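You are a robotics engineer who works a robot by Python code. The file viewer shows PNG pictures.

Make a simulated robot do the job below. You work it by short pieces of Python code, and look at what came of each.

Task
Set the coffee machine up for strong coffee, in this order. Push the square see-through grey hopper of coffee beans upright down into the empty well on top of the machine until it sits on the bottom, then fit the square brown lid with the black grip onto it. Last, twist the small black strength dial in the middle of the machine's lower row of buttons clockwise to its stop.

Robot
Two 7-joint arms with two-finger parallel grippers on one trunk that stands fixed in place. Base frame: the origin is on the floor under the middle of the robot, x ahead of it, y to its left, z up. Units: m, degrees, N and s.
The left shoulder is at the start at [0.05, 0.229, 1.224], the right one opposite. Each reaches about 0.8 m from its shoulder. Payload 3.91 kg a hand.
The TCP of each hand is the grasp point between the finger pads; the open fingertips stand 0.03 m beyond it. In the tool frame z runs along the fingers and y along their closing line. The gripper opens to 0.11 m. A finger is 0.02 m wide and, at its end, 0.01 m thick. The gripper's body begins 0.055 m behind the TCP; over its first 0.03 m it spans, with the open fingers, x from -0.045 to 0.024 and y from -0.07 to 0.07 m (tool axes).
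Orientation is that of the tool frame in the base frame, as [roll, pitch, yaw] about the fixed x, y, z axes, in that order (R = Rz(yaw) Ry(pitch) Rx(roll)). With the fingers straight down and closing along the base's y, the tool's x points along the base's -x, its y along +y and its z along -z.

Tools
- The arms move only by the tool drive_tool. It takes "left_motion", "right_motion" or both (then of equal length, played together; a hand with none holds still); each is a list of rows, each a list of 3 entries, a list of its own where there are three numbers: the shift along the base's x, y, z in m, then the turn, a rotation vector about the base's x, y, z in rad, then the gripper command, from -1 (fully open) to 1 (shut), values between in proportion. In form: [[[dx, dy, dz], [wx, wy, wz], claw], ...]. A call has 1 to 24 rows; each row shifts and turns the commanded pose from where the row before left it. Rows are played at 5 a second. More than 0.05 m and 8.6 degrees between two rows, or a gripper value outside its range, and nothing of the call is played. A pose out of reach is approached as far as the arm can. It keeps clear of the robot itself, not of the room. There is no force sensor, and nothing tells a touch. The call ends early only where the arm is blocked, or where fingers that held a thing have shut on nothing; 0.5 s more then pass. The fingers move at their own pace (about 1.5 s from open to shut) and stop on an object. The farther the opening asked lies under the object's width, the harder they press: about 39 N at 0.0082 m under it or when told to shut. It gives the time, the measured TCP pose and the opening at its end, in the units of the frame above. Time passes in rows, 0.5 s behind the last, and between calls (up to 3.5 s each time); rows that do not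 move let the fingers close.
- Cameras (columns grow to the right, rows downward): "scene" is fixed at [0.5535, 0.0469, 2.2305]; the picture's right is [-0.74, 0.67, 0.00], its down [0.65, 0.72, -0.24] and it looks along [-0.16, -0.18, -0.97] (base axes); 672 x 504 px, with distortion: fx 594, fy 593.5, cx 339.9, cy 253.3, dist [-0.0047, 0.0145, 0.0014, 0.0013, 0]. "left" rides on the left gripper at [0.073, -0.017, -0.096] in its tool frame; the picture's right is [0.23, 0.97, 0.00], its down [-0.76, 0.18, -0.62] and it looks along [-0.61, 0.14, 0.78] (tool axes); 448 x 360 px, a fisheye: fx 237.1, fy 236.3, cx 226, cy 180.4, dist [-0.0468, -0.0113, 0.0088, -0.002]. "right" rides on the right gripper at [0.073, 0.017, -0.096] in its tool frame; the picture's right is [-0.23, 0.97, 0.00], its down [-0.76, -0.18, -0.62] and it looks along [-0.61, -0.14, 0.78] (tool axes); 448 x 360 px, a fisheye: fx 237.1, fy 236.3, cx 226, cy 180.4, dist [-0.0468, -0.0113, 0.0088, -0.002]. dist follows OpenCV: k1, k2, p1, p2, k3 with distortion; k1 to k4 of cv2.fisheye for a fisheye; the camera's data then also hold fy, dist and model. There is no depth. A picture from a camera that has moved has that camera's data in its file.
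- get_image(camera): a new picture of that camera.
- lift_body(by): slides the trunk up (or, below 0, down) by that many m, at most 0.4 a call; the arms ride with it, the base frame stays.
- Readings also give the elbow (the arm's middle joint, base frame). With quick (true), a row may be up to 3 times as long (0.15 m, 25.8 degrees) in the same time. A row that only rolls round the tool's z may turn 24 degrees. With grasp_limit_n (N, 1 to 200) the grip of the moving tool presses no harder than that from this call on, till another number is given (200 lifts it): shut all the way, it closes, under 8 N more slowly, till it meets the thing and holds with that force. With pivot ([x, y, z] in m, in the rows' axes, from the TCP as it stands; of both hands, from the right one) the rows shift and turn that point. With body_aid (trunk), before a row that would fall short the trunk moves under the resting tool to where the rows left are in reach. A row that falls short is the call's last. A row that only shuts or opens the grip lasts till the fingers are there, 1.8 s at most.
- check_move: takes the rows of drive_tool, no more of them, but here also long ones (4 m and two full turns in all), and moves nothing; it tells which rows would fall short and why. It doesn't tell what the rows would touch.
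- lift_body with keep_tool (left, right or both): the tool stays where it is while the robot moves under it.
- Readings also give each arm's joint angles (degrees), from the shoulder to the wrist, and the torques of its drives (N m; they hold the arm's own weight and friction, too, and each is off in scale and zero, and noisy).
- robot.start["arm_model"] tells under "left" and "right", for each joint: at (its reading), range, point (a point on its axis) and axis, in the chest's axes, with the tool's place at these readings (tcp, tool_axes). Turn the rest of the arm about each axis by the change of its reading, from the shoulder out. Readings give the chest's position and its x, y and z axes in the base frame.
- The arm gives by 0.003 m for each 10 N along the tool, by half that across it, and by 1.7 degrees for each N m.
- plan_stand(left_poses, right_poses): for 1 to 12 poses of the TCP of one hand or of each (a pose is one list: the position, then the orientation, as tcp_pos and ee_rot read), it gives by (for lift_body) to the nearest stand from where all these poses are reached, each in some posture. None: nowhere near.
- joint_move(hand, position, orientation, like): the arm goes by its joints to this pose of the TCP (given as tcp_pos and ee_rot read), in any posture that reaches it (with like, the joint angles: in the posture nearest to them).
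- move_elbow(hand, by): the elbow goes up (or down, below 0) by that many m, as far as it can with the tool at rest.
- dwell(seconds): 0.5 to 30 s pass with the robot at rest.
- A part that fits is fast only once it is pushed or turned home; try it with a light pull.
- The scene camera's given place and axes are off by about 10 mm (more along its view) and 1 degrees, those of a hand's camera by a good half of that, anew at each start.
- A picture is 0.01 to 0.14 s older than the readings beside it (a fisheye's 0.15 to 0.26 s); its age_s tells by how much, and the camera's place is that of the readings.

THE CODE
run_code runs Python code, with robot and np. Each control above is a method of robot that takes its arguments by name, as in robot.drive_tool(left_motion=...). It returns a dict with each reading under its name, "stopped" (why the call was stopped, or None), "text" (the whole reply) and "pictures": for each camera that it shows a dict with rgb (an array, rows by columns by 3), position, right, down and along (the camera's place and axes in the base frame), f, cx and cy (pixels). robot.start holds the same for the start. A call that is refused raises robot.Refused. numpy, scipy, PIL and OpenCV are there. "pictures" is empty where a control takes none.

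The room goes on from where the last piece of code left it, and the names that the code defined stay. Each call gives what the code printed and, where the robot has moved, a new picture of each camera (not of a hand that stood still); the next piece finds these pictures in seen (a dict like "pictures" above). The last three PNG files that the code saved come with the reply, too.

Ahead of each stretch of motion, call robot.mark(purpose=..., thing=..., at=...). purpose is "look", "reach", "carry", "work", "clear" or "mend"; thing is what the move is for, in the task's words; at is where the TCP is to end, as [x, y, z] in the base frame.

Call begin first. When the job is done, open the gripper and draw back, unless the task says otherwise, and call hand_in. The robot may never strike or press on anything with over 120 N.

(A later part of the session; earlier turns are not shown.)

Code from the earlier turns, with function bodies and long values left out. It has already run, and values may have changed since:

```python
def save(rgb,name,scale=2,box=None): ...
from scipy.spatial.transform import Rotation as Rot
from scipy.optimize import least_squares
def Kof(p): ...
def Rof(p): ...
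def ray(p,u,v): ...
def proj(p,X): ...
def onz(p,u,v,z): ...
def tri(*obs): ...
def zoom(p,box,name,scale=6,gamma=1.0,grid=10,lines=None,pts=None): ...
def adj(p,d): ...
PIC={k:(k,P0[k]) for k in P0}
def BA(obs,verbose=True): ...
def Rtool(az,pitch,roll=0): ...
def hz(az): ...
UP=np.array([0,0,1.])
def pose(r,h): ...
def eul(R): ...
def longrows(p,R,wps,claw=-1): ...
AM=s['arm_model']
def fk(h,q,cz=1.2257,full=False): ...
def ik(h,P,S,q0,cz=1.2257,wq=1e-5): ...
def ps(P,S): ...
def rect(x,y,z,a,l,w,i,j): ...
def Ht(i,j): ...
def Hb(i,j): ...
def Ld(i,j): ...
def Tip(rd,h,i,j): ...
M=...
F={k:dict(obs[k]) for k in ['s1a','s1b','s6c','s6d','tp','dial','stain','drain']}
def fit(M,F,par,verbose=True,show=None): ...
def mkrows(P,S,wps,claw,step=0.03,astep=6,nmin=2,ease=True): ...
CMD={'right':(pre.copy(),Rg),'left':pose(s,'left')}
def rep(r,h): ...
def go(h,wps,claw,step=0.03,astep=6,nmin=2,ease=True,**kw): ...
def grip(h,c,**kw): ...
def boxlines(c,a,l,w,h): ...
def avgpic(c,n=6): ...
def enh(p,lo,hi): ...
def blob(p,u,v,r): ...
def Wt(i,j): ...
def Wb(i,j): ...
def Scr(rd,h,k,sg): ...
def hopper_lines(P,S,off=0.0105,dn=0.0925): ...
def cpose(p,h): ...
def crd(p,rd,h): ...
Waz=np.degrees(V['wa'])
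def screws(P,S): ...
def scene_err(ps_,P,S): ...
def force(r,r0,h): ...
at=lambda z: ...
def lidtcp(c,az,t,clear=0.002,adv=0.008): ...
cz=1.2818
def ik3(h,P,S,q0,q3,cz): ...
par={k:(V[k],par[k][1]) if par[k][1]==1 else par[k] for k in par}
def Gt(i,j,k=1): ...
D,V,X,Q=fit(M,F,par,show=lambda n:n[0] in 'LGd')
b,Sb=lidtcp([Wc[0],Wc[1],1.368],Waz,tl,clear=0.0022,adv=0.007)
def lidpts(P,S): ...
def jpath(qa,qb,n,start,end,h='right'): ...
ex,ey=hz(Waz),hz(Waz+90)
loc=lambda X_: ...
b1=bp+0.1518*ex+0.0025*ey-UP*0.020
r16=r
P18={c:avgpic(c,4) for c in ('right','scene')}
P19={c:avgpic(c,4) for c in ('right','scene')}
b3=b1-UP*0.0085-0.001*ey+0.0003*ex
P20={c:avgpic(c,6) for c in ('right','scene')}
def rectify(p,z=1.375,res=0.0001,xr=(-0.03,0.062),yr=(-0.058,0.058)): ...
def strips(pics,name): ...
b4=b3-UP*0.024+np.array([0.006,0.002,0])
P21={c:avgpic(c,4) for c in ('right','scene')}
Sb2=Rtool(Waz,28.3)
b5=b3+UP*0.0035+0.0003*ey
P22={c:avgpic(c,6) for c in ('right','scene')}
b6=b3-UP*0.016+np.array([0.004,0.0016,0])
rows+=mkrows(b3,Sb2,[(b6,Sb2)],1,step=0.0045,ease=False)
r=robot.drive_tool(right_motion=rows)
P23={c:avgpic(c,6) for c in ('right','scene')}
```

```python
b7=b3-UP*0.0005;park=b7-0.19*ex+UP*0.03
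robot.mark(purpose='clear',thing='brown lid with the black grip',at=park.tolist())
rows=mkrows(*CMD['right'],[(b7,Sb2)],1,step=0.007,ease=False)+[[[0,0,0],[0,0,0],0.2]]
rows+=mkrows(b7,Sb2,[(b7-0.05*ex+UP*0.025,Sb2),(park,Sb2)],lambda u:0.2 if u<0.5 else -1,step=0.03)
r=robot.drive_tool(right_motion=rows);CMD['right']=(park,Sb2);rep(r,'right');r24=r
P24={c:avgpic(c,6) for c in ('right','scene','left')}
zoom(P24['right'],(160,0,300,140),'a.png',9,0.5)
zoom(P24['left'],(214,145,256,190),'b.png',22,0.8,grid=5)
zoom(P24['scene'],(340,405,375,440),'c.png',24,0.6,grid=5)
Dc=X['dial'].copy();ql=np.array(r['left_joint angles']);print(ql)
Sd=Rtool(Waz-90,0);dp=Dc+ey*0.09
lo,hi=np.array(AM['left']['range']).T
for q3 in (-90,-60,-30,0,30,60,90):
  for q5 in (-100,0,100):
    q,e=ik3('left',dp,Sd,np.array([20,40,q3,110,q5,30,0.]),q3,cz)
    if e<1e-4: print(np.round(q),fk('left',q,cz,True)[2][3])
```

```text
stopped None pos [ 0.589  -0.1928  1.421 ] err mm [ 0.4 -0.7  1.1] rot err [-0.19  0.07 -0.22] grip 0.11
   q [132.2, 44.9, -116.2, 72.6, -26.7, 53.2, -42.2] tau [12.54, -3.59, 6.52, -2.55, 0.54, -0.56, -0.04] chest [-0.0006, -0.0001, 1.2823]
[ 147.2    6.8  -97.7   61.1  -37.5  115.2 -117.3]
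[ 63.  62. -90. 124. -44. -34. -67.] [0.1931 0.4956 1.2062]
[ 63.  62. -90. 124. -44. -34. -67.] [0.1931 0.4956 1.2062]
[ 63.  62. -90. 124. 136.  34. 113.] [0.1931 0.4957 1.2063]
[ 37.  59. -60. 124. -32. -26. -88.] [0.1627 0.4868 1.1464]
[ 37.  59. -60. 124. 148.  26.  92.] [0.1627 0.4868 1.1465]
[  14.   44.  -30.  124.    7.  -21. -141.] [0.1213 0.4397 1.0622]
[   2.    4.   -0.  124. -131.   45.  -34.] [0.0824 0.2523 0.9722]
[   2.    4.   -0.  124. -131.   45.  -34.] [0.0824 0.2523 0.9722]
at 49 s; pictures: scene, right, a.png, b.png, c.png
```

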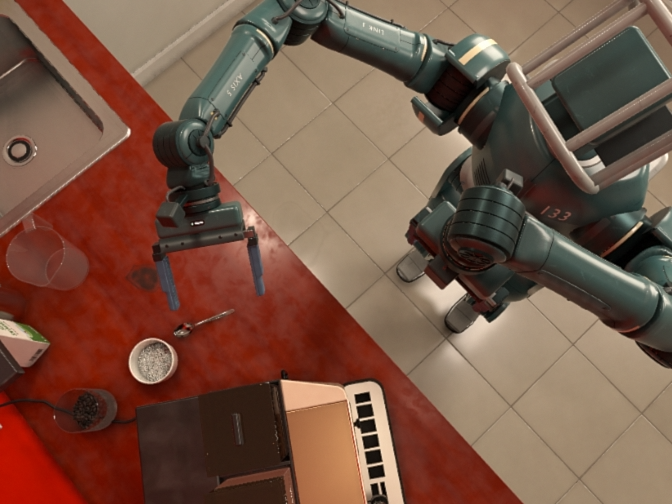

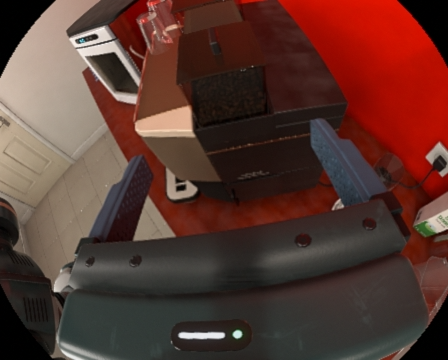

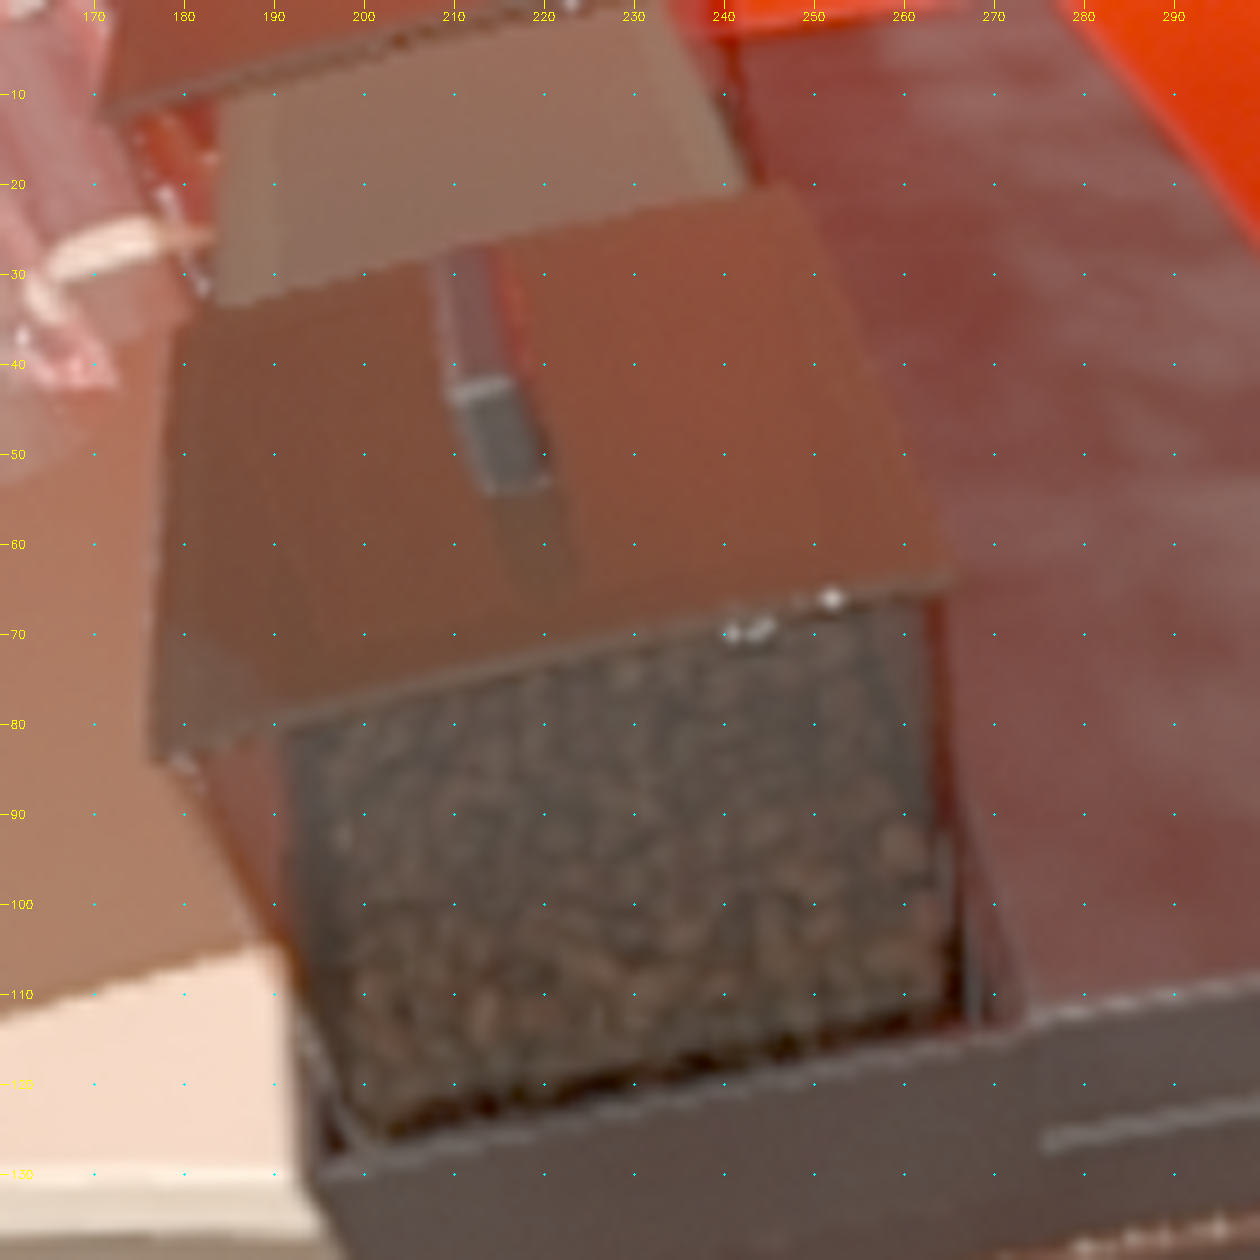

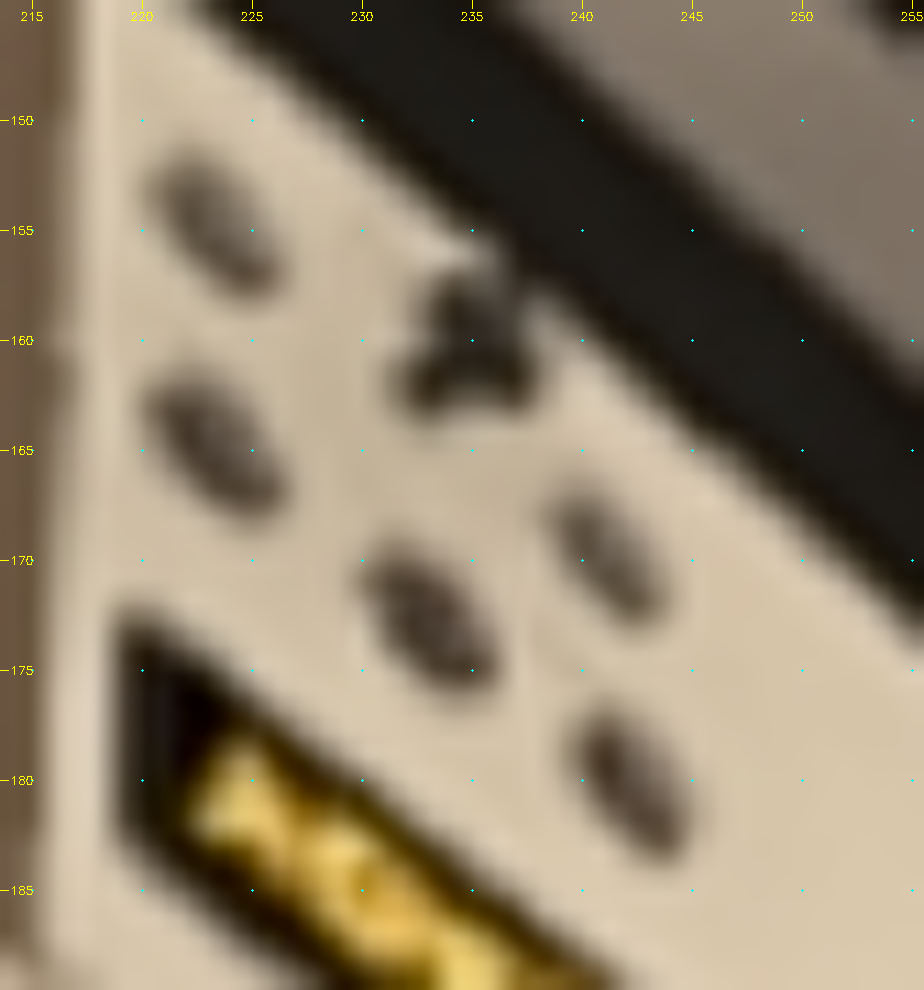

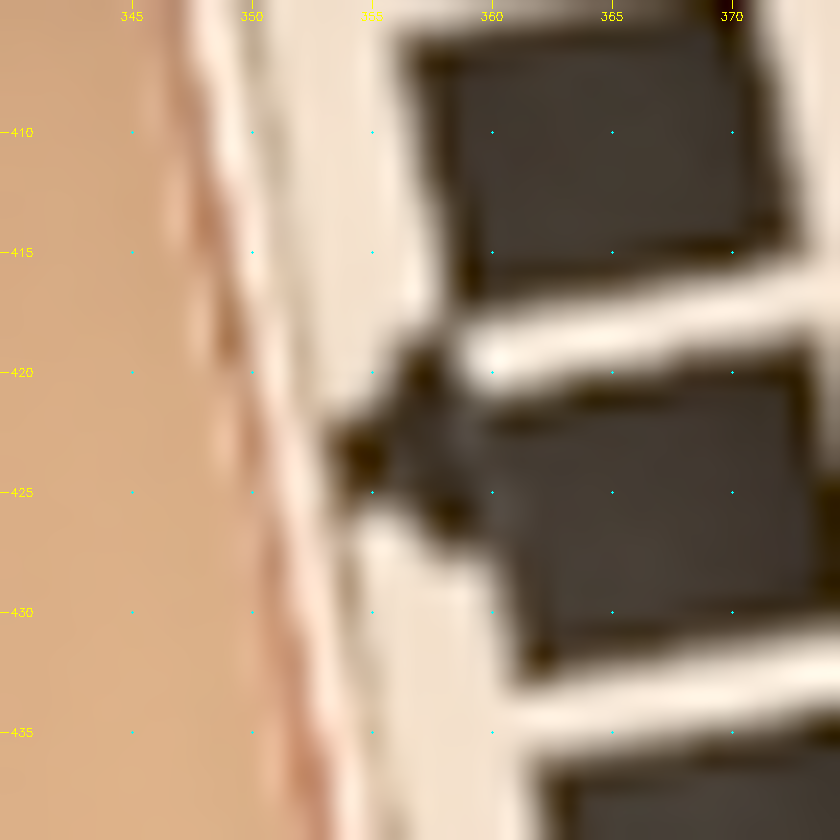

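```python
for nm,roll,seed in [('A',0,[63,62,-90,124,136,34,113]),('B',180,[63,62,-90,124,-44,-34,113]),('C',0,[63,62,-90,124,-44,-34,-67]),('A2',0,[90,55,-120,124,125,42,135])]:
    S=Rtool(Waz-90,0,roll);q,e=ik3('left',dp,S,np.array(seed,float),seed[2],cz);print(nm,np.round(q),e)
    prev=None;tot=0
    for u in np.linspace(0,1,9):
        P,S_,pts,_=fk('left',ql+(q-ql)*u,cz,True)
        if prev is not None: tot+=np.degrees((S_*prev.inv()).magnitude())
        prev=S_;print('  ',P,S_.as_matrix()[:,2],'panel dist',round((P-Dc)@ey,3))
    print(tot,np.round(ik('left',Dc+ey*0.03,S,q,cz)[0]))
```

```text
A [ 63.  62. -90. 124. 136.  34. 113.] 2.3494899532612438e-11
   [0.3515 0.0179 1.4919] [ 0.0009 -0.0001 -1.    ] panel dist 0.148
   [ 0.3302 -0.0026  1.4531] [-0.4334 -0.2867 -0.8544] panel dist 0.155
   [ 0.3126 -0.0082  1.4552] [-0.7526 -0.4908 -0.439 ] panel dist 0.167
   [0.3272 0.0047 1.4781] [-0.7989 -0.5906  0.1134] panel dist 0.162
   [0.3809 0.0336 1.4877] [-0.5352 -0.5977  0.597 ] panel dist 0.132
   [0.4555 0.0706 1.455 ] [-0.0622 -0.5506  0.8324] panel dist 0.088
   [0.5177 0.1057 1.3711] [ 0.4326 -0.4992  0.7507] panel dist 0.054
   [0.5362 0.1306 1.2525] [ 0.7669 -0.4861  0.419 ] panel dist 0.052
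   [0.4973 0.1407 1.1326] [ 0.8465 -0.5324  0.    ] panel dist 0.09
398.1398762137912 [ 67.  52. -90. 113. 141.  33. 111.]
B [ 63.  62. -90. 124. -44. -34. 113.] 1.9060675798888574e-08
   [0.3515 0.0179 1.4919] [ 0.0009 -0.0001 -1.    ] panel dist 0.148
   [ 0.4055 -0.0015  1.4331] [-0.037  -0.2806 -0.9591] panel dist 0.092
   [ 0.4462 -0.0174  1.3787] [-0.0494 -0.5385 -0.8412] panel dist 0.049
   [ 0.4769 -0.025   1.33  ] [-0.0107 -0.7464 -0.6654] panel dist 0.019
   [ 0.4999 -0.0205  1.2862] [ 0.0921 -0.8815 -0.463 ] panel dist 0.002
   [ 0.5156 -0.0014  1.2455] [ 0.255  -0.9285 -0.27  ] panel dist -0.001
   [0.5223 0.033  1.2061] [ 0.4576 -0.8813 -0.1181] panel dist 0.012
   [0.5172 0.0814 1.1679] [ 0.667  -0.7445 -0.0269] panel dist 0.042
   [0.4973 0.1407 1.1326] [ 0.8465 -0.5324  0.    ] panel dist 0.09
305.1079080531447 [ 67.  52. -90. 113. -39. -33. 111.]
C [ 63.  62. -90. 124. -44. -34. -67.] 1.713121865178185e-08
   [0.3515 0.0179 1.4919] [ 0.0009 -0.0001 -1.    ] panel dist 0.148
   [ 0.4055 -0.0015  1.4331] [-0.037  -0.2806 -0.9591] panel dist 0.092
   [ 0.4463 -0.0173  1.3787] [-0.0493 -0.5385 -0.8412] panel dist 0.049
   [ 0.477  -0.0249  1.33  ] [-0.0105 -0.7464 -0.6654] panel dist 0.019
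   [ 0.5    -0.0204  1.2862] [ 0.0922 -0.8815 -0.4631] panel dist 0.002
   [ 0.5156 -0.0013  1.2454] [ 0.2552 -0.9284 -0.2702] panel dist -0.001
   [0.5223 0.0331 1.206 ] [ 0.4577 -0.8812 -0.1182] panel dist 0.012
   [0.5172 0.0814 1.1678] [ 0.6671 -0.7445 -0.027 ] panel dist 0.042
   [0.4973 0.1407 1.1326] [ 0.8465 -0.5324  0.    ] panel dist 0.09
160.32101315473957 [ 67.  52. -90. 113. -39. -33. -69.]
A2 [  89.   59. -120.  124.  132.   44.  128.] 1.684051145472565e-09
   [0.3515 0.0179 1.4919] [ 0.0009 -0.0001 -1.    ] panel dist 0.148
   [0.3329 0.0054 1.4523] [-0.3863 -0.2397 -0.8907] panel dist 0.157
   [ 0.3153 -0.0009  1.4436] [-0.6961 -0.4471 -0.5617] panel dist 0.169
   [0.3213 0.0025 1.4556] [-0.7949 -0.6007 -0.0854] panel dist 0.165
   [0.3616 0.0176 1.4642] [-0.6171 -0.6847  0.3877] panel dist 0.139
   [0.4274 0.0443 1.4419] [-0.2066 -0.6962  0.6875] panel dist 0.098
   [0.4923 0.0787 1.3723] [ 0.2913 -0.6504  0.7015] panel dist 0.061
   [0.5232 0.1138 1.2604] [ 0.6896 -0.5813  0.432 ] panel dist 0.054
   [0.4973 0.1407 1.1326] [ 0.8465 -0.5324 -0.    ] panel dist 0.09
402.404682982571 [  89.   49. -117.  113.  136.   43.  129.]
at 49 s; pictures: none, as the robot has not moved
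```

```python
CMD['left']=pose(r24,'left')
Sd=Rtool(Waz-90,0,-120);dp=Dc+ey*0.085
qe,e=ik3('left',dp,Sd,np.array([63,62,-90,124,-44,-34,53.]),-90,cz);print(qe,e)
def mixpath(qa,qb,n,start,end,h):
    wt=np.ones(n);wt[0]=wt[-1]=0.35;wt[1]=wt[-2]=0.75;us=np.cumsum(wt)/wt.sum();out=[]
    A=fk(h,qa,cz)
    for u in us:
        q=qa+(qb-qa)*u;P=start[0]+(end[0]-start[0])*u
        def f(x):
            qq=q.copy();qq[[0,1,3]]=x;return fk(h,qq,cz)[0]-P
        q[[0,1,3]]=least_squares(f,q[[0,1,3]]).x
        S=Rot.from_rotvec((1-u)*(start[1]*A[1].inv()).as_rotvec())*fk(h,q,cz)[1];out.append((P,S))
    out[-1]=end;return out
wp=mixpath(ql,qe,22,CMD['left'],(dp,Sd),'left');rows=longrows(*CMD['left'],wp,0.4)
print([round(float(np.degrees(np.linalg.norm(x[1]))),1) for x in rows])
zax=Sd.as_matrix()[:,2]
for turn in (100,170):
    print(turn,robot.check_move(left_motion=rows+[[(-ey*0.06).tolist(),[0,0,0],0.4],[[0,0,0],(zax*np.radians(turn)).tolist(),0.4]])['text'])
```

```text
[ 63.1082  61.392  -90.     122.8759 -43.0948 -34.078   52.6644] 8.587623788700315e-14
[3.5, 6.6, 9.6, 10.5, 11.4, 12.2, 12.8, 13.4, 13.8, 14.0, 14.2, 14.1, 14.0, 13.9, 13.6, 13.4, 13.1, 12.9, 12.6, 12.4, 9.1, 4.2]
100 every row is in reach
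170 every row is in reach
at 49 s; pictures: scene
```

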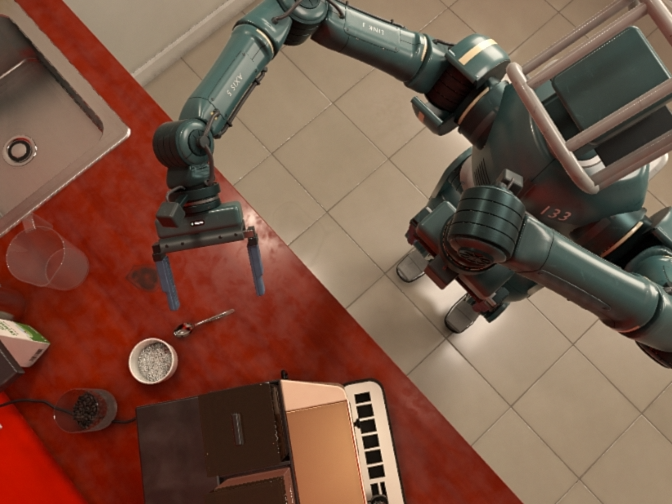

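```python
kp=np.array([[0,0.06,0.03],[0,-0.06,0.03],[0.095,-0.017,-0.096],[0,0.075,-0.055],[0,-0.075,-0.055],[-0.045,0,-0.055],[0,0,-0.19]])
cl=np.array([((P+S.apply(kp))-Dc)@ey for P,S in wp]);print(cl.min(0))
assert cl.min()>0.04
robot.mark(purpose='reach',thing='strength dial',at=(Dc+ey*0.028).tolist())
rows=longrows(*CMD['left'],wp,0.42)
r=robot.drive_tool(left_motion=rows,quick=True);CMD['left']=(dp,Sd);rep(r,'left');r25=r
P25={c:avgpic(c,6) for c in ('left','scene')}
save(P25['left']['rgb'],'a.png',3)
u,v=proj(adj(P25['left'],D['left']),Dc)[0].astype(int);print(u,v)
zoom(P25['left'],(u-30,v-30,u+30,v+30),'b.png',18,0.5,grid=5)
zoom(P25['scene'],(340,370,450,460),'c.png',11,0.6,grid=5)
```

```text
[0.0549 0.0537 0.1247 0.1395 0.0789 0.1091 0.1497]
stopped None pos [0.4998 0.1397 1.1325] err mm [-1.7  1.7 -0.1] rot err [ 0.22 -0.03  0.02] grip 0.0324
   q [18.3, 48.6, -36.2, 123.3, -4.9, -20.7, -6.2] tau [10.08, 5.46, 5.38, 4.27, -0.21, 0.81, -0.08] chest [-0.0006, -0.0002, 1.2821]
221 111
at 54 s; pictures: scene, left, a.png, b.png, c.png
```

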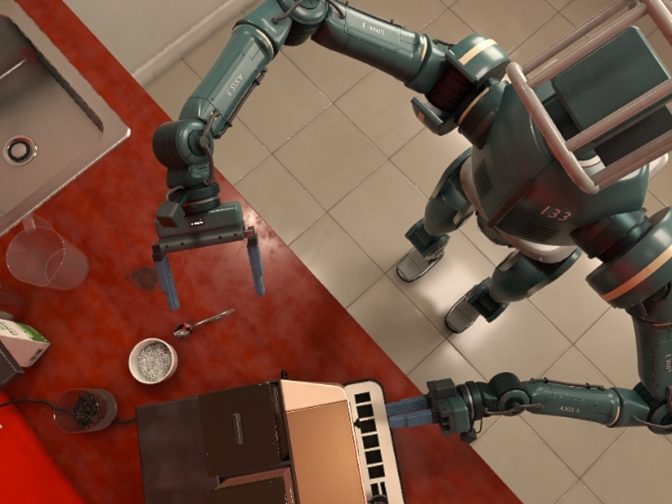

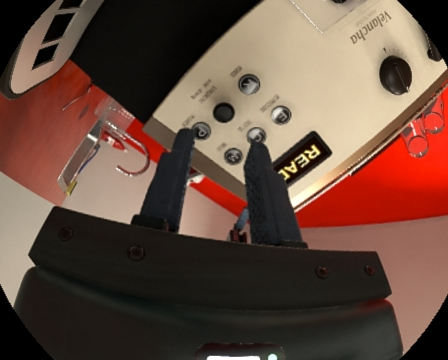

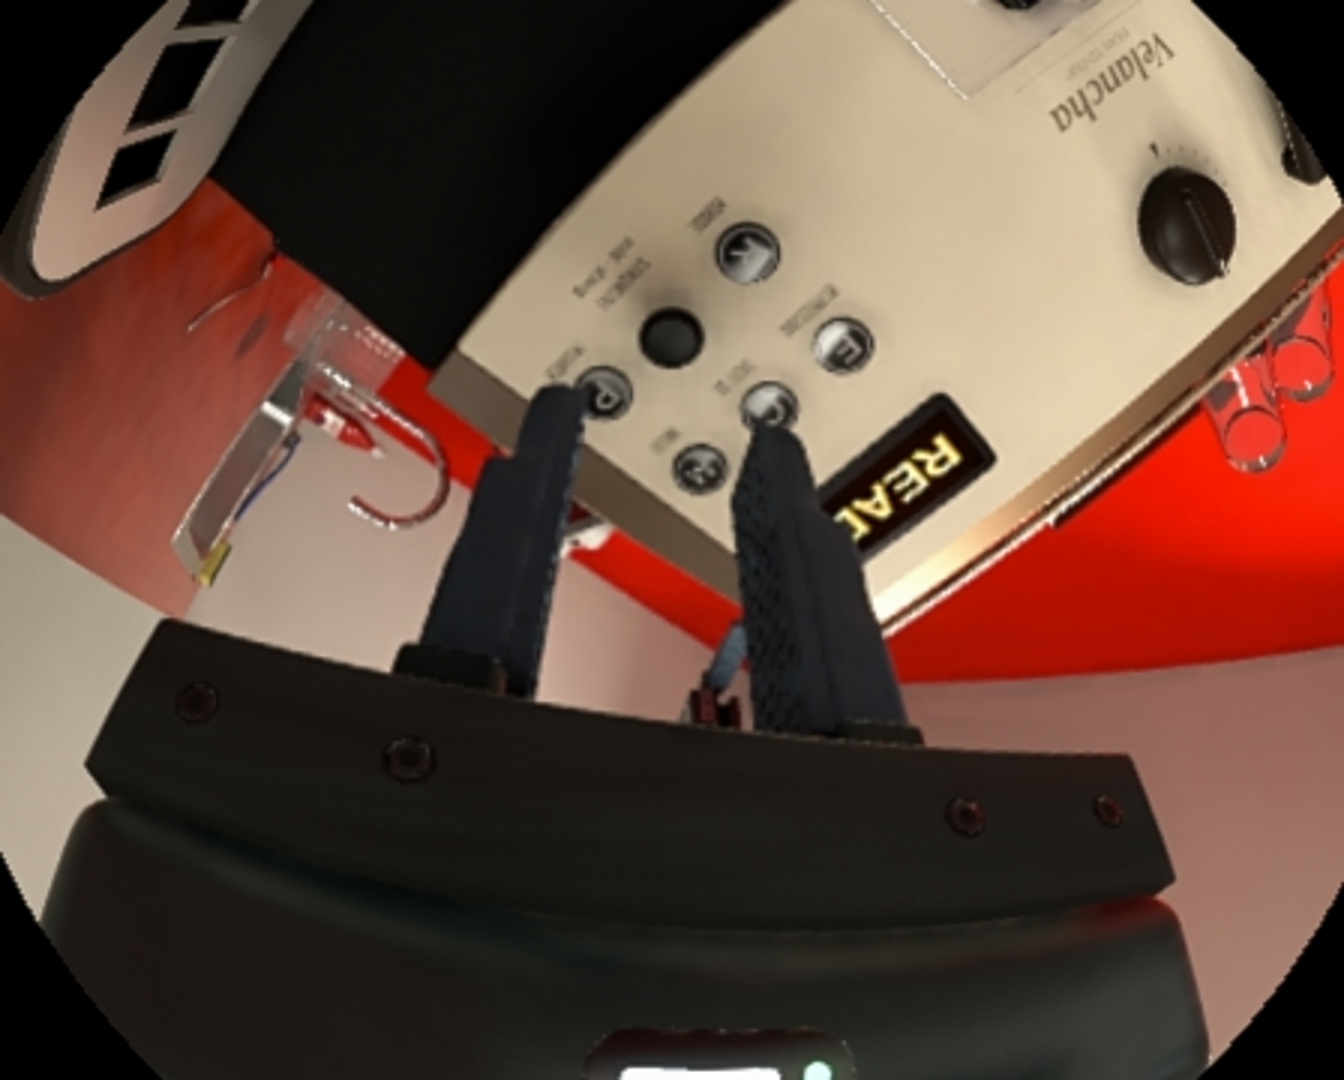

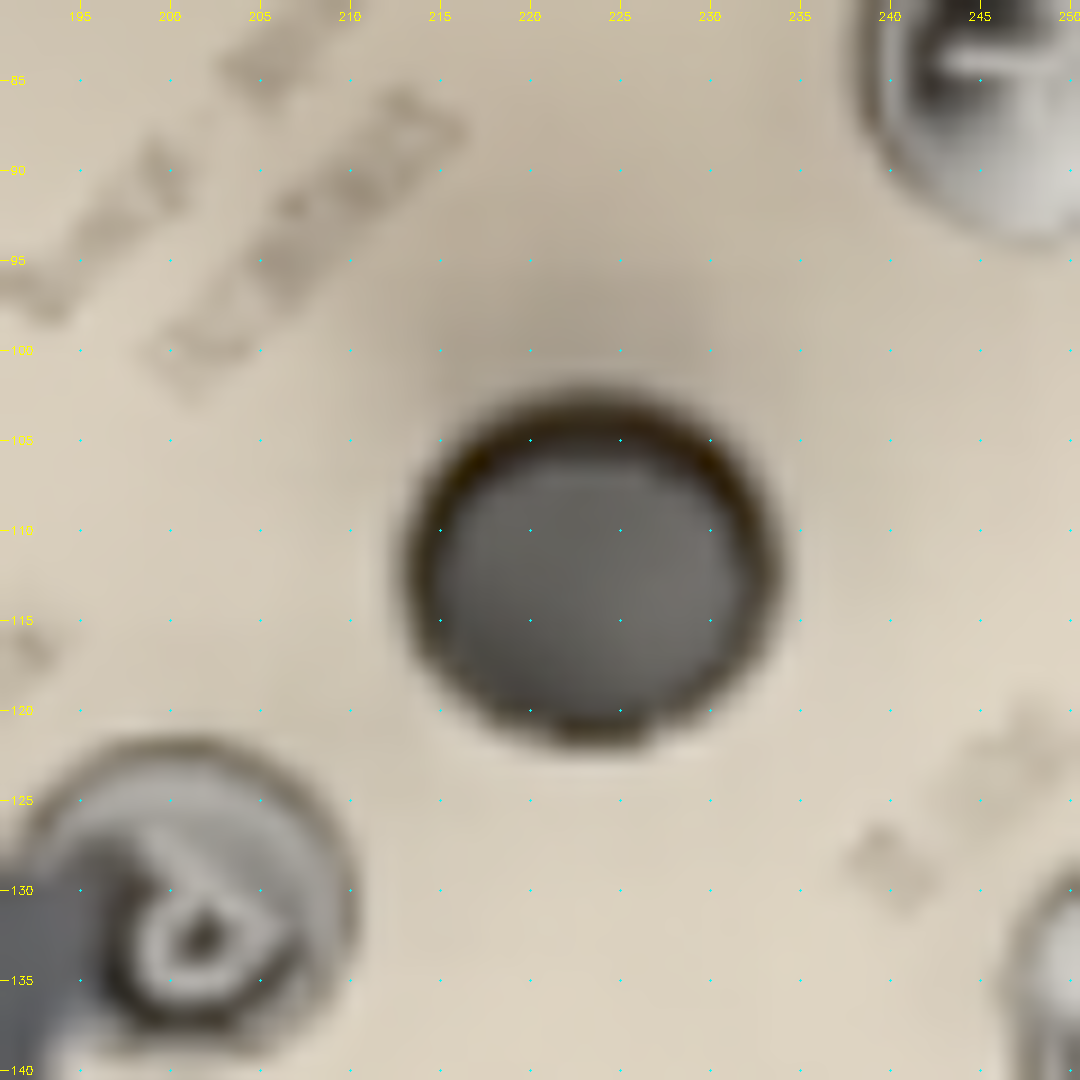

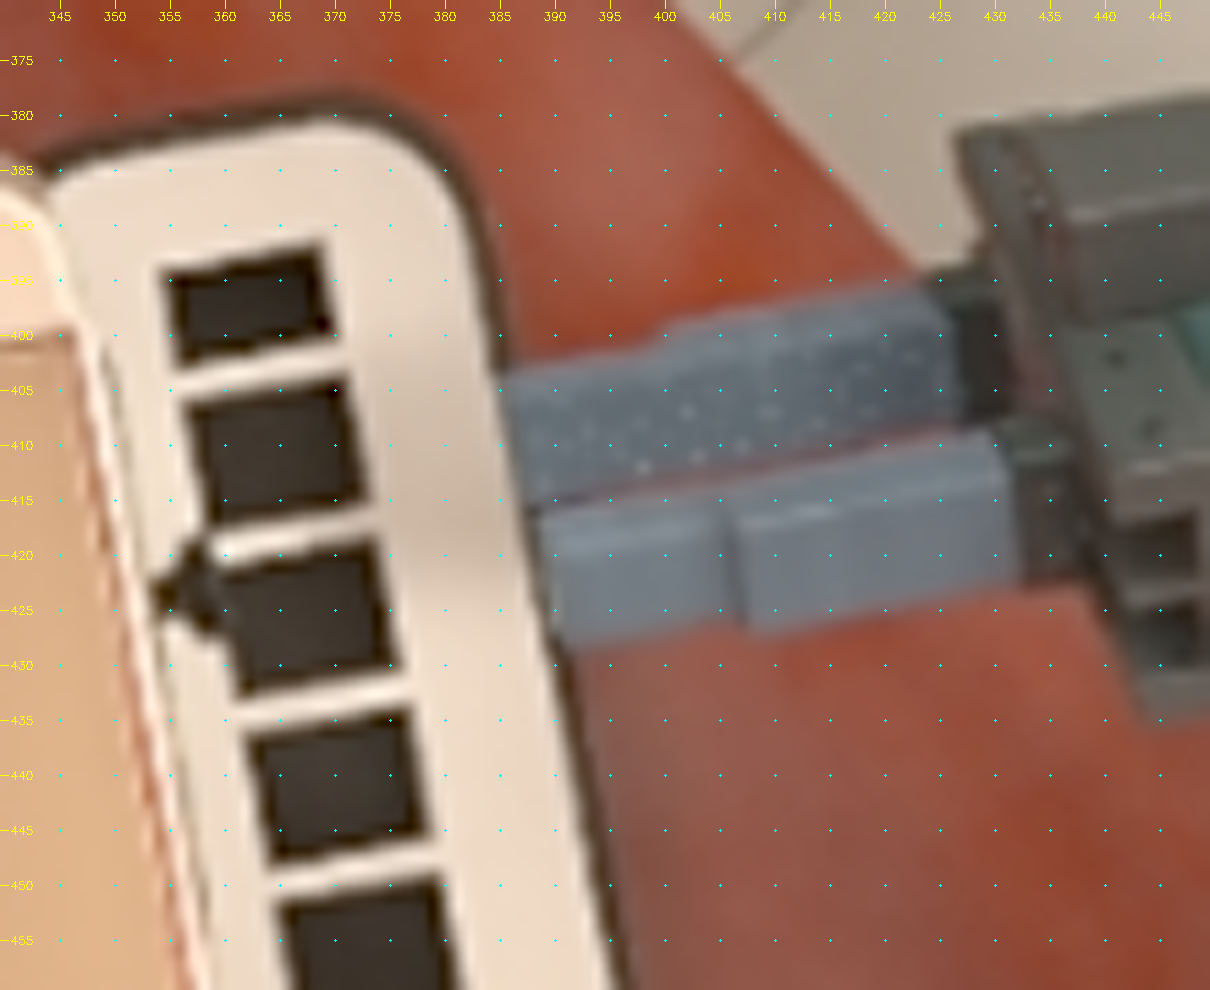

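```python
PIC['l25']=('left',P25['left']);PIC['s25']=('scene',P25['scene'])
par={k:(V[k],par[k][1]) if par[k][1]>=1 else par[k] for k in par}
F['dial']={'scene':(357.8,423),'left':(236,175.5),'l4':(235.2,160),'right':(392.5,157,1),'l25':(223.5,112.3,0.4)}
for n,a_,b_,c_ in [('bA',(249.3,83.8),(241,170),(242.5,185.5)),('bP',(200.3,130.6),(223.3,155),(223.3,170)),('bE',(281,114.7),(242,180.3),(243.7,197.8)),('bC',(256.5,135.3),(233,172.7),(233.8,190)),('bS',(233,156),(223.3,164.7),(223.3,182))]:
    F[n]={'l25':a_,'l4':b_,'left':c_}
D,V,X,Q=fit(M,F,par,show=lambda n:n[0] in 'bd')
Dc=X['dial'].copy()
for n in ('bA','bP','bE','bC','bS'): print(n,np.round(np.array([(X[n]-Dc)@e_ for e_ in (ex,ey,UP)])*1000,1))
print('scene profile',[round(float((onz(Q['s25'],*uv,Dc[2])-Dc)@ey*1000),1) for uv in [(353,423.5),(355.8,420),(359,420),(386,409),(389,422)]])
Pc,Sc=cpose(P25['left'],'left');print(Pc,pose(r25,'left')[0],dp,'dial in tool',Sc.inv().apply(Dc-Pc))
```

```text
scene [-0.0114  0.0048  0.0084 -0.0031 -0.0006  0.0065] [0.0011 0.0019 0.0022 0.0016 0.0011 0.0015]
left [ 0.0022 -0.0011  0.0025 -0.0075  0.0044  0.0052] [0.0004 0.0006 0.0007 0.0018 0.0017 0.0015]
right [-0.0021  0.0005 -0.0045 -0.0052  0.0118  0.0053] [0.0002 0.0006 0.0006 0.0014 0.0011 0.0016]
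{'zc': (0.9132, 0.0016), 'hx': (0.5233, 0.0004), 'hy': (-0.3321, 0.0006), 'ha': (1.2615, 0.0044), 'hl': (0.106, 0.0009), 'hw': (0.0972, 0.0007), 'hh': (0.1154, 0.0015), 'hl0': (0.1089, 0.0015), 'hw0': (0.0932, 0.0011), 'lx': (0.5165, 0.0008), 'ly': (-0.6882, 0.0007), 'lz': (0.9169, 0.0019), 'la': (-0.7808, 0.0054), 'll': (0.1123, 0.001), 'lw': (0.1012, 0.0011), 'ft': (0.0292, 0.0006), 'fw': (0.0093, 0.0002), 'wx': (0.6979, 0.0007), 'wy': (-0.0218, 0.0008), 'wz': (1.2787, 0.0013), 'wa': (1.0074, 0.0053), 'wl': (0.1166, 0.0011), 'ww': (0.1082, 0.0008), 'wd': (0.0314, 0.0015), 'sx': (0.0226, 0.0005), 'sz': (-0.0634, 0.0007), 'sy1': (0.0454, 0.0003), 'sy2': (0.0249, 0.0002), 'gl': (0.0435, 0.0007), 'gw': (0.0092, 0.0006), 'gh': (0.017, 0.0009), 'e1': (0.8449, 0.0177), 'e2': (-0.3909, 0.0152)}
dial [0.5729 0.094  1.1337] {'scene': [-0.2, 0.2], 'left': [0.3, 0.3], 'l4': [-0.1, -0.0], 'right': [0.7, -0.2], 'l25': [-0.1, 0.0]}
drain [ 0.7724 -1.0214  0.7352] {'scene': [-0.0, 0.1], 'right': [0.1, -0.4], 'left': [-0.0, 0.0], 'r11': [-0.0, -0.9]}
bA [0.5972 0.115  1.1338] {'l25': [-0.2, 0.0], 'l4': [0.1, -0.1], 'left': [0.2, 0.6]}
bP [0.5648 0.0641 1.1329] {'l25': [0.1, -0.1], 'l4': [-0.1, -0.4], 'left': [-0.0, 0.1]}
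bE [0.5967 0.115  1.1736] {'l25': [-0.3, 0.0], 'l4': [0.2, -0.1], 'left': [0.3, 0.6]}
bC [0.5809 0.09   1.173 ] {'l25': [-0.3, 0.1], 'l4': [0.1, -0.0], 'left': [0.3, 0.6]}
bS [0.5644 0.0643 1.173 ] {'l25': [-0.1, 0.0], 'l4': [-0.0, -0.1], 'left': [0.1, 0.2]}
bA [30.7 -9.4  0.2]
bP [-29.6  -9.1  -0.7]
bE [30.5 -9.  39.9]
bC [ 0.8 -8.9 39.4]
bS [-29.6  -8.7  39.4]
scene profile [-8.1, -2.1, 3.4, 53.9, 54.8]
[0.4988 0.1397 1.1328] [0.4998 0.1397 1.1325] [0.5015 0.138  1.1326] dial in tool [-0.      0.0014  0.087 ]
at 54 s; pictures: none, as the robot has not moved
```

```python
Sd2=Rtool(Waz-90,0,-270);d2=Dc+ey*0.044
print(robot.check_move(left_motion=longrows(*CMD['left'],[(d2,Sd2),(d2-ey*0.018,Sd2)],0.42)+[[[0,0,0],(zax*np.radians(100)).tolist(),1]]*3)['text'])
r=go('left',[(d2,Sd2)],0.5,astep=17,quick=True);r26=r
P26={c:avgpic(c,6) for c in ('left','scene')}
u,v=proj(adj(P26['left'],D['left']),Dc)[0];print(u,v);u=int(u);v=int(v)
zoom(P26['left'],(u-60,v-55,u+60,v+55),'b.png',11,0.5,grid=10)
zoom(P26['scene'],(340,395,400,450),'c.png',20,0.6,grid=5)
```

```text
every row is in reach
stopped None pos [0.5333 0.1167 1.1321] err mm [-2.3 -0.8 -1.6] rot err [-0.25  0.16 -0.13] grip 0.0273
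   q [9.2, 8.8, -7.8, 116.4, 43.8, -38.4, 64.2] tau [10.0, 0.33, 1.87, 5.65, 0.26, 0.84, 0.0] chest [-0.0006, -0.0003, 1.2821]
219.65531365608427 137.28613742722078
at 56 s; pictures: scene, left, b.png, c.png
```

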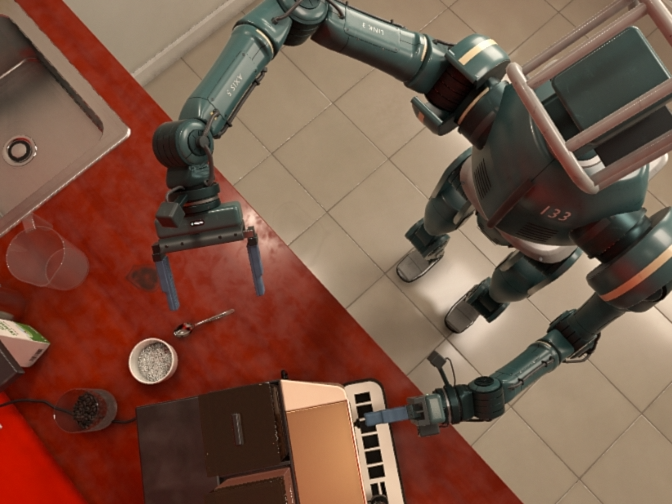

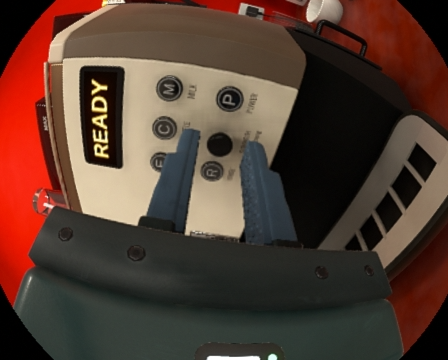

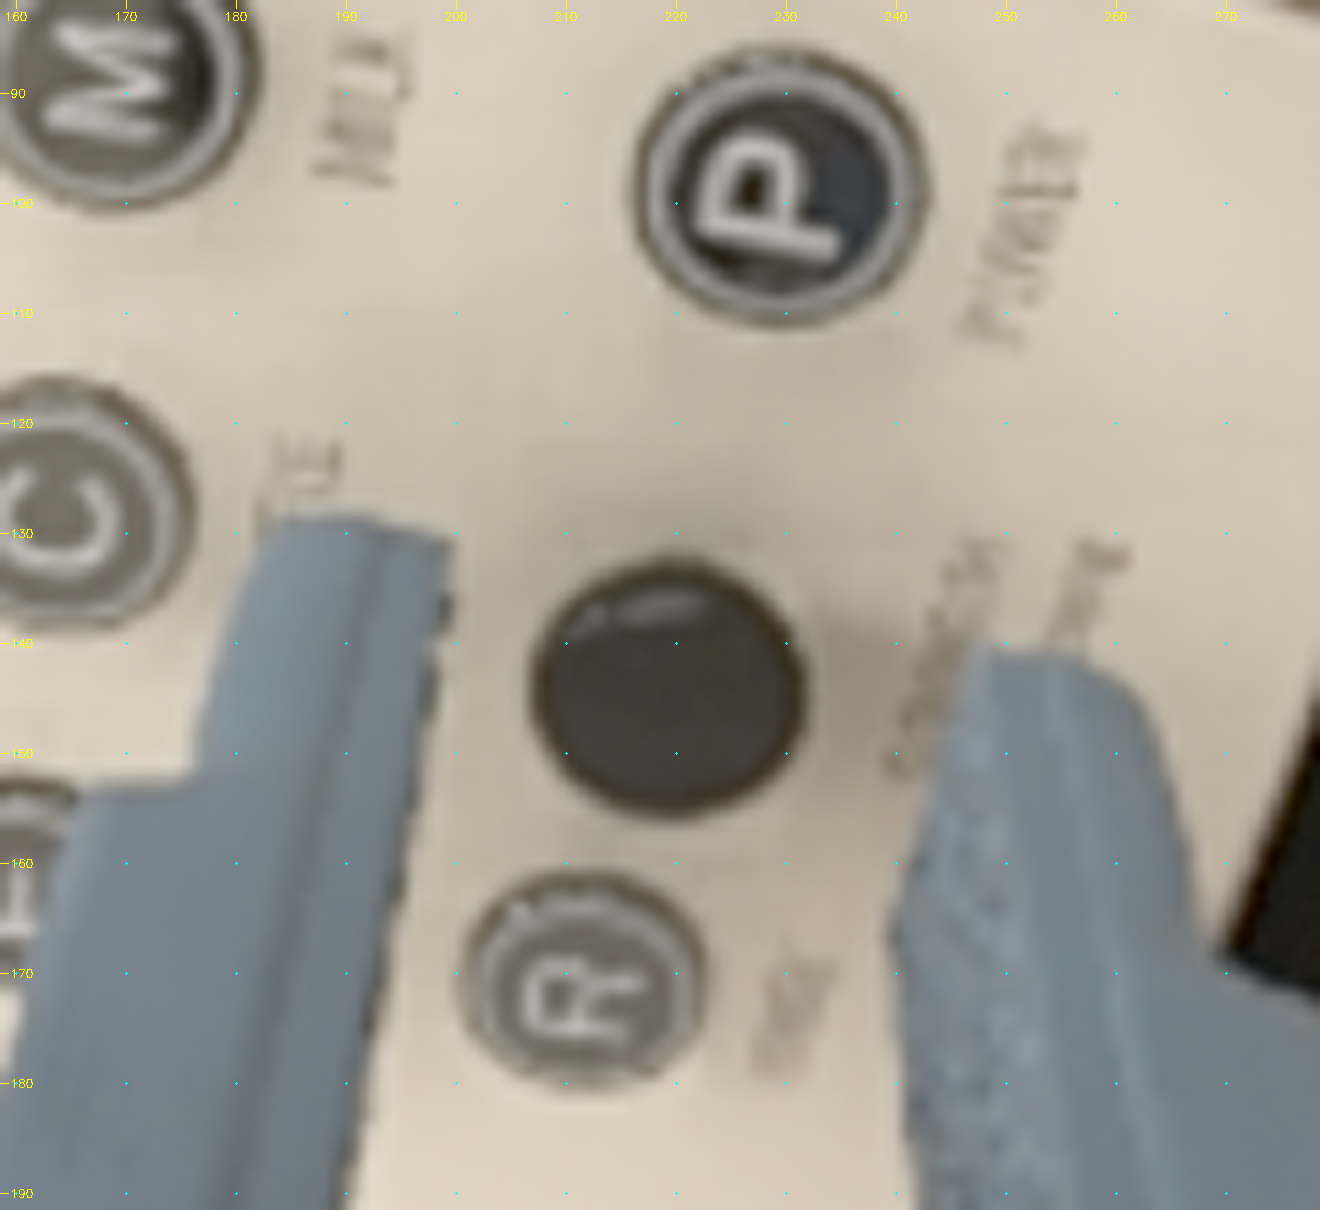

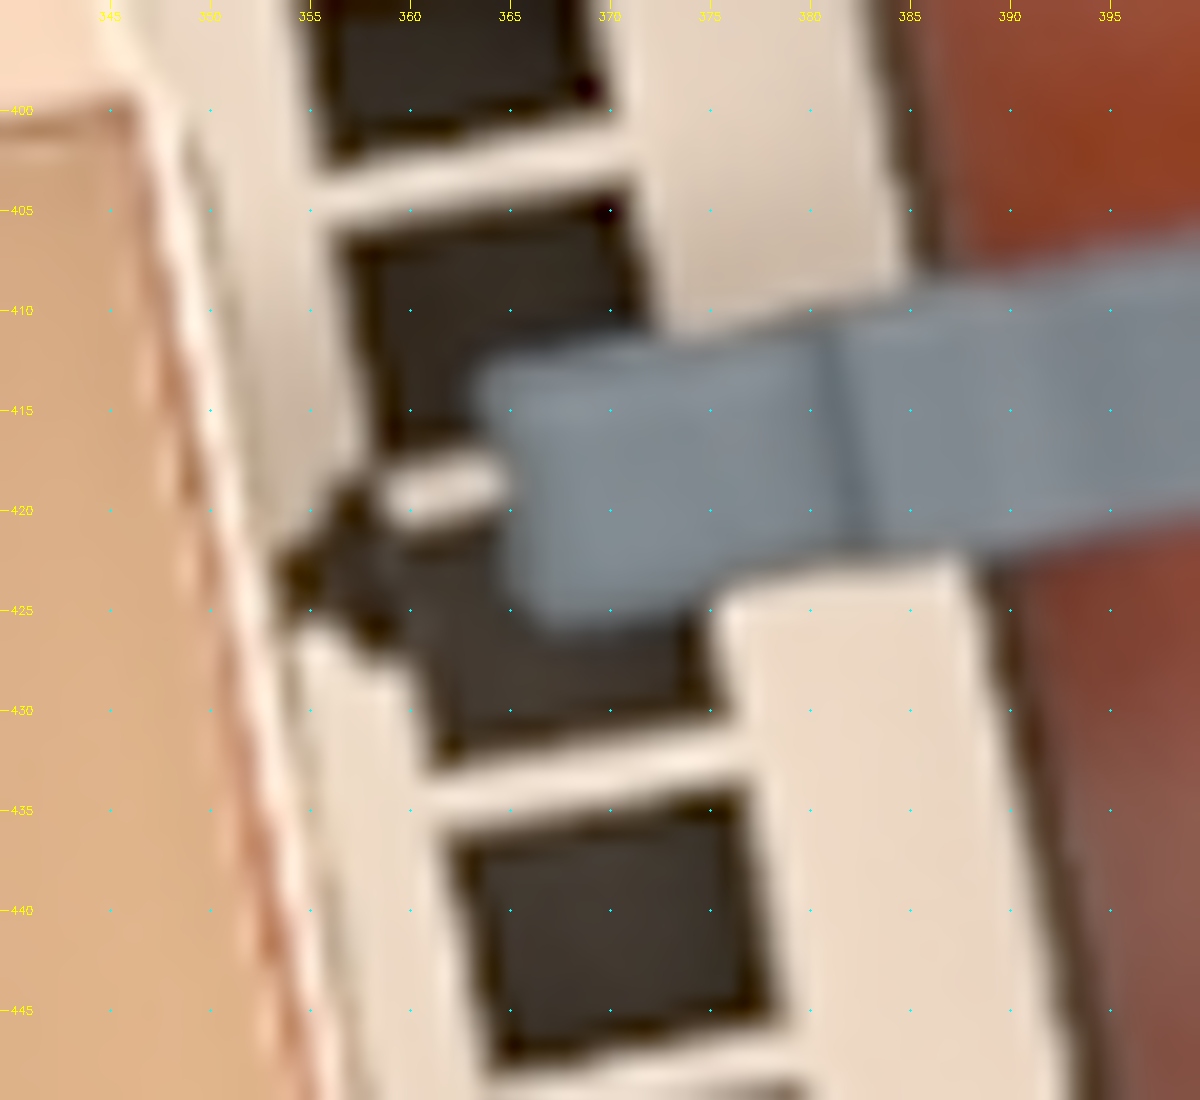

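```python
Qs=adj(P26['scene'],D['scene']);Ql=adj(P26['left'],D['left'])
dl=lambda a_:np.round(np.array([a_@e_ for e_ in (ex,ey,UP)])*1000,1)
d_s=onz(Qs,357.6,423.1,Dc[2])
print('tip - dial (scene)',dl(onz(Qs,364.4,419.4,Dc[2]+0.016)-d_s),'step',dl(onz(Qs,381.6,416.2,Dc[2]+0.02)-d_s))
Pc,Sc=cpose(P26['left'],'left');print(Pc,dl(Pc-Dc),Sc.as_matrix().T@np.array([ex,ey,UP]).T)
o,d=ray(Ql,219.3,144);o=Sc.inv().apply(o-Pc);d=Sc.inv().apply(d)
for z in (0.041,0.042,0.043,0.044,0.045): print(z,(o+d*(z-o[2])/d[2])*1000)
for uv in [(199.6,130.6),(247,140.5),(239.5,166)]:
    o,d=ray(Ql,*uv);o=Sc.inv().apply(o-Pc);d=Sc.inv().apply(d);print('tip',(o+d*(0.03-o[2])/d[2])*1000)
ob_={'dial':(219.3,144),'bP':(229.5,98.5),'bA':(211.5,170.7),'bC':(164,127.3),'bS':(169.3,87.7)}
def f(t):
    q=dict(Ql);q['position']=Ql['position']+t;return np.concatenate([proj(q,X[n])[0]-uv for n,uv in ob_.items()])
o=least_squares(f,np.zeros(3));print('pnp',dl(o.x),dl(Pc+o.x-Dc),o.fun)
```

```text
tip - dial (scene) [-4.8 12.5 16. ] step [-5.  42.7 20. ]
[0.5334 0.1171 1.133 ] [-1.5 45.7 -0.7] [[-1.      0.0031  0.0057]
 [-0.0057  0.0003 -1.    ]
 [-0.0031 -1.     -0.0003]]
0.041 [-4.0547 -0.3642 41.    ]
0.042 [-4.6267 -0.2571 42.    ]
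0.043 [-5.1987 -0.1499 43.    ]
0.044 [-5.7707 -0.0427 44.    ]
0.045 [-6.3426  0.0645 45.    ]
tip [  8.7094 -14.654   30.    ]
tip [ 8.3298 13.9734 30.    ]
tip [-10.815   14.4368  30.    ]
pnp [-3.9 -1.4  0.4] [-5.3 44.3 -0.3] [-0.2797 -0.7064  0.9003  0.1169 -1.0593  0.0801  0.0562  0.7368  0.226
 -0.1651]
at 56 s; pictures: none, as the robot has not moved
```

```python
d3=d2+0.0046*ex-0.0155*ey
r=go('left',[(d2+0.004*ex-0.007*ey,Sd2),(d3,Sd2)],0.5,step=0.004,ease=False);r27=r
P27={c:avgpic(c,6) for c in ('left','scene')}
def dial_tool(uv,zs=(0.026,0.027,0.028)):
    o,d=ray(Ql,*uv);o=Sc.inv().apply(o-Pc);d=Sc.inv().apply(d)
    for z in zs: print(np.round((o+d*(z-o[2])/d[2])*1000,1))
print(proj(Ql,Pc+Sc.apply([0,0,0.027])))
zoom(P27['left'],(160,95,280,205),'b.png',11,0.5,grid=10)
zoom(P27['scene'],(340,395,400,450),'c.png',20,0.6,grid=5)
```

```text
stopped None pos [0.5492 0.1125 1.1335] err mm [-2.  -0.6 -0.2] rot err [-0.06  0.28 -0.13] grip 0.0273
   q [12.1, 8.0, -8.6, 113.0, 43.6, -38.0, 63.7] tau [10.59, 0.2, 1.54, 5.66, 0.27, 1.08, -0.01] chest [-0.0006, -0.0003, 1.2821]
[[220.9657 150.1669]]
at 58 s; pictures: scene, left, b.png, c.png
```

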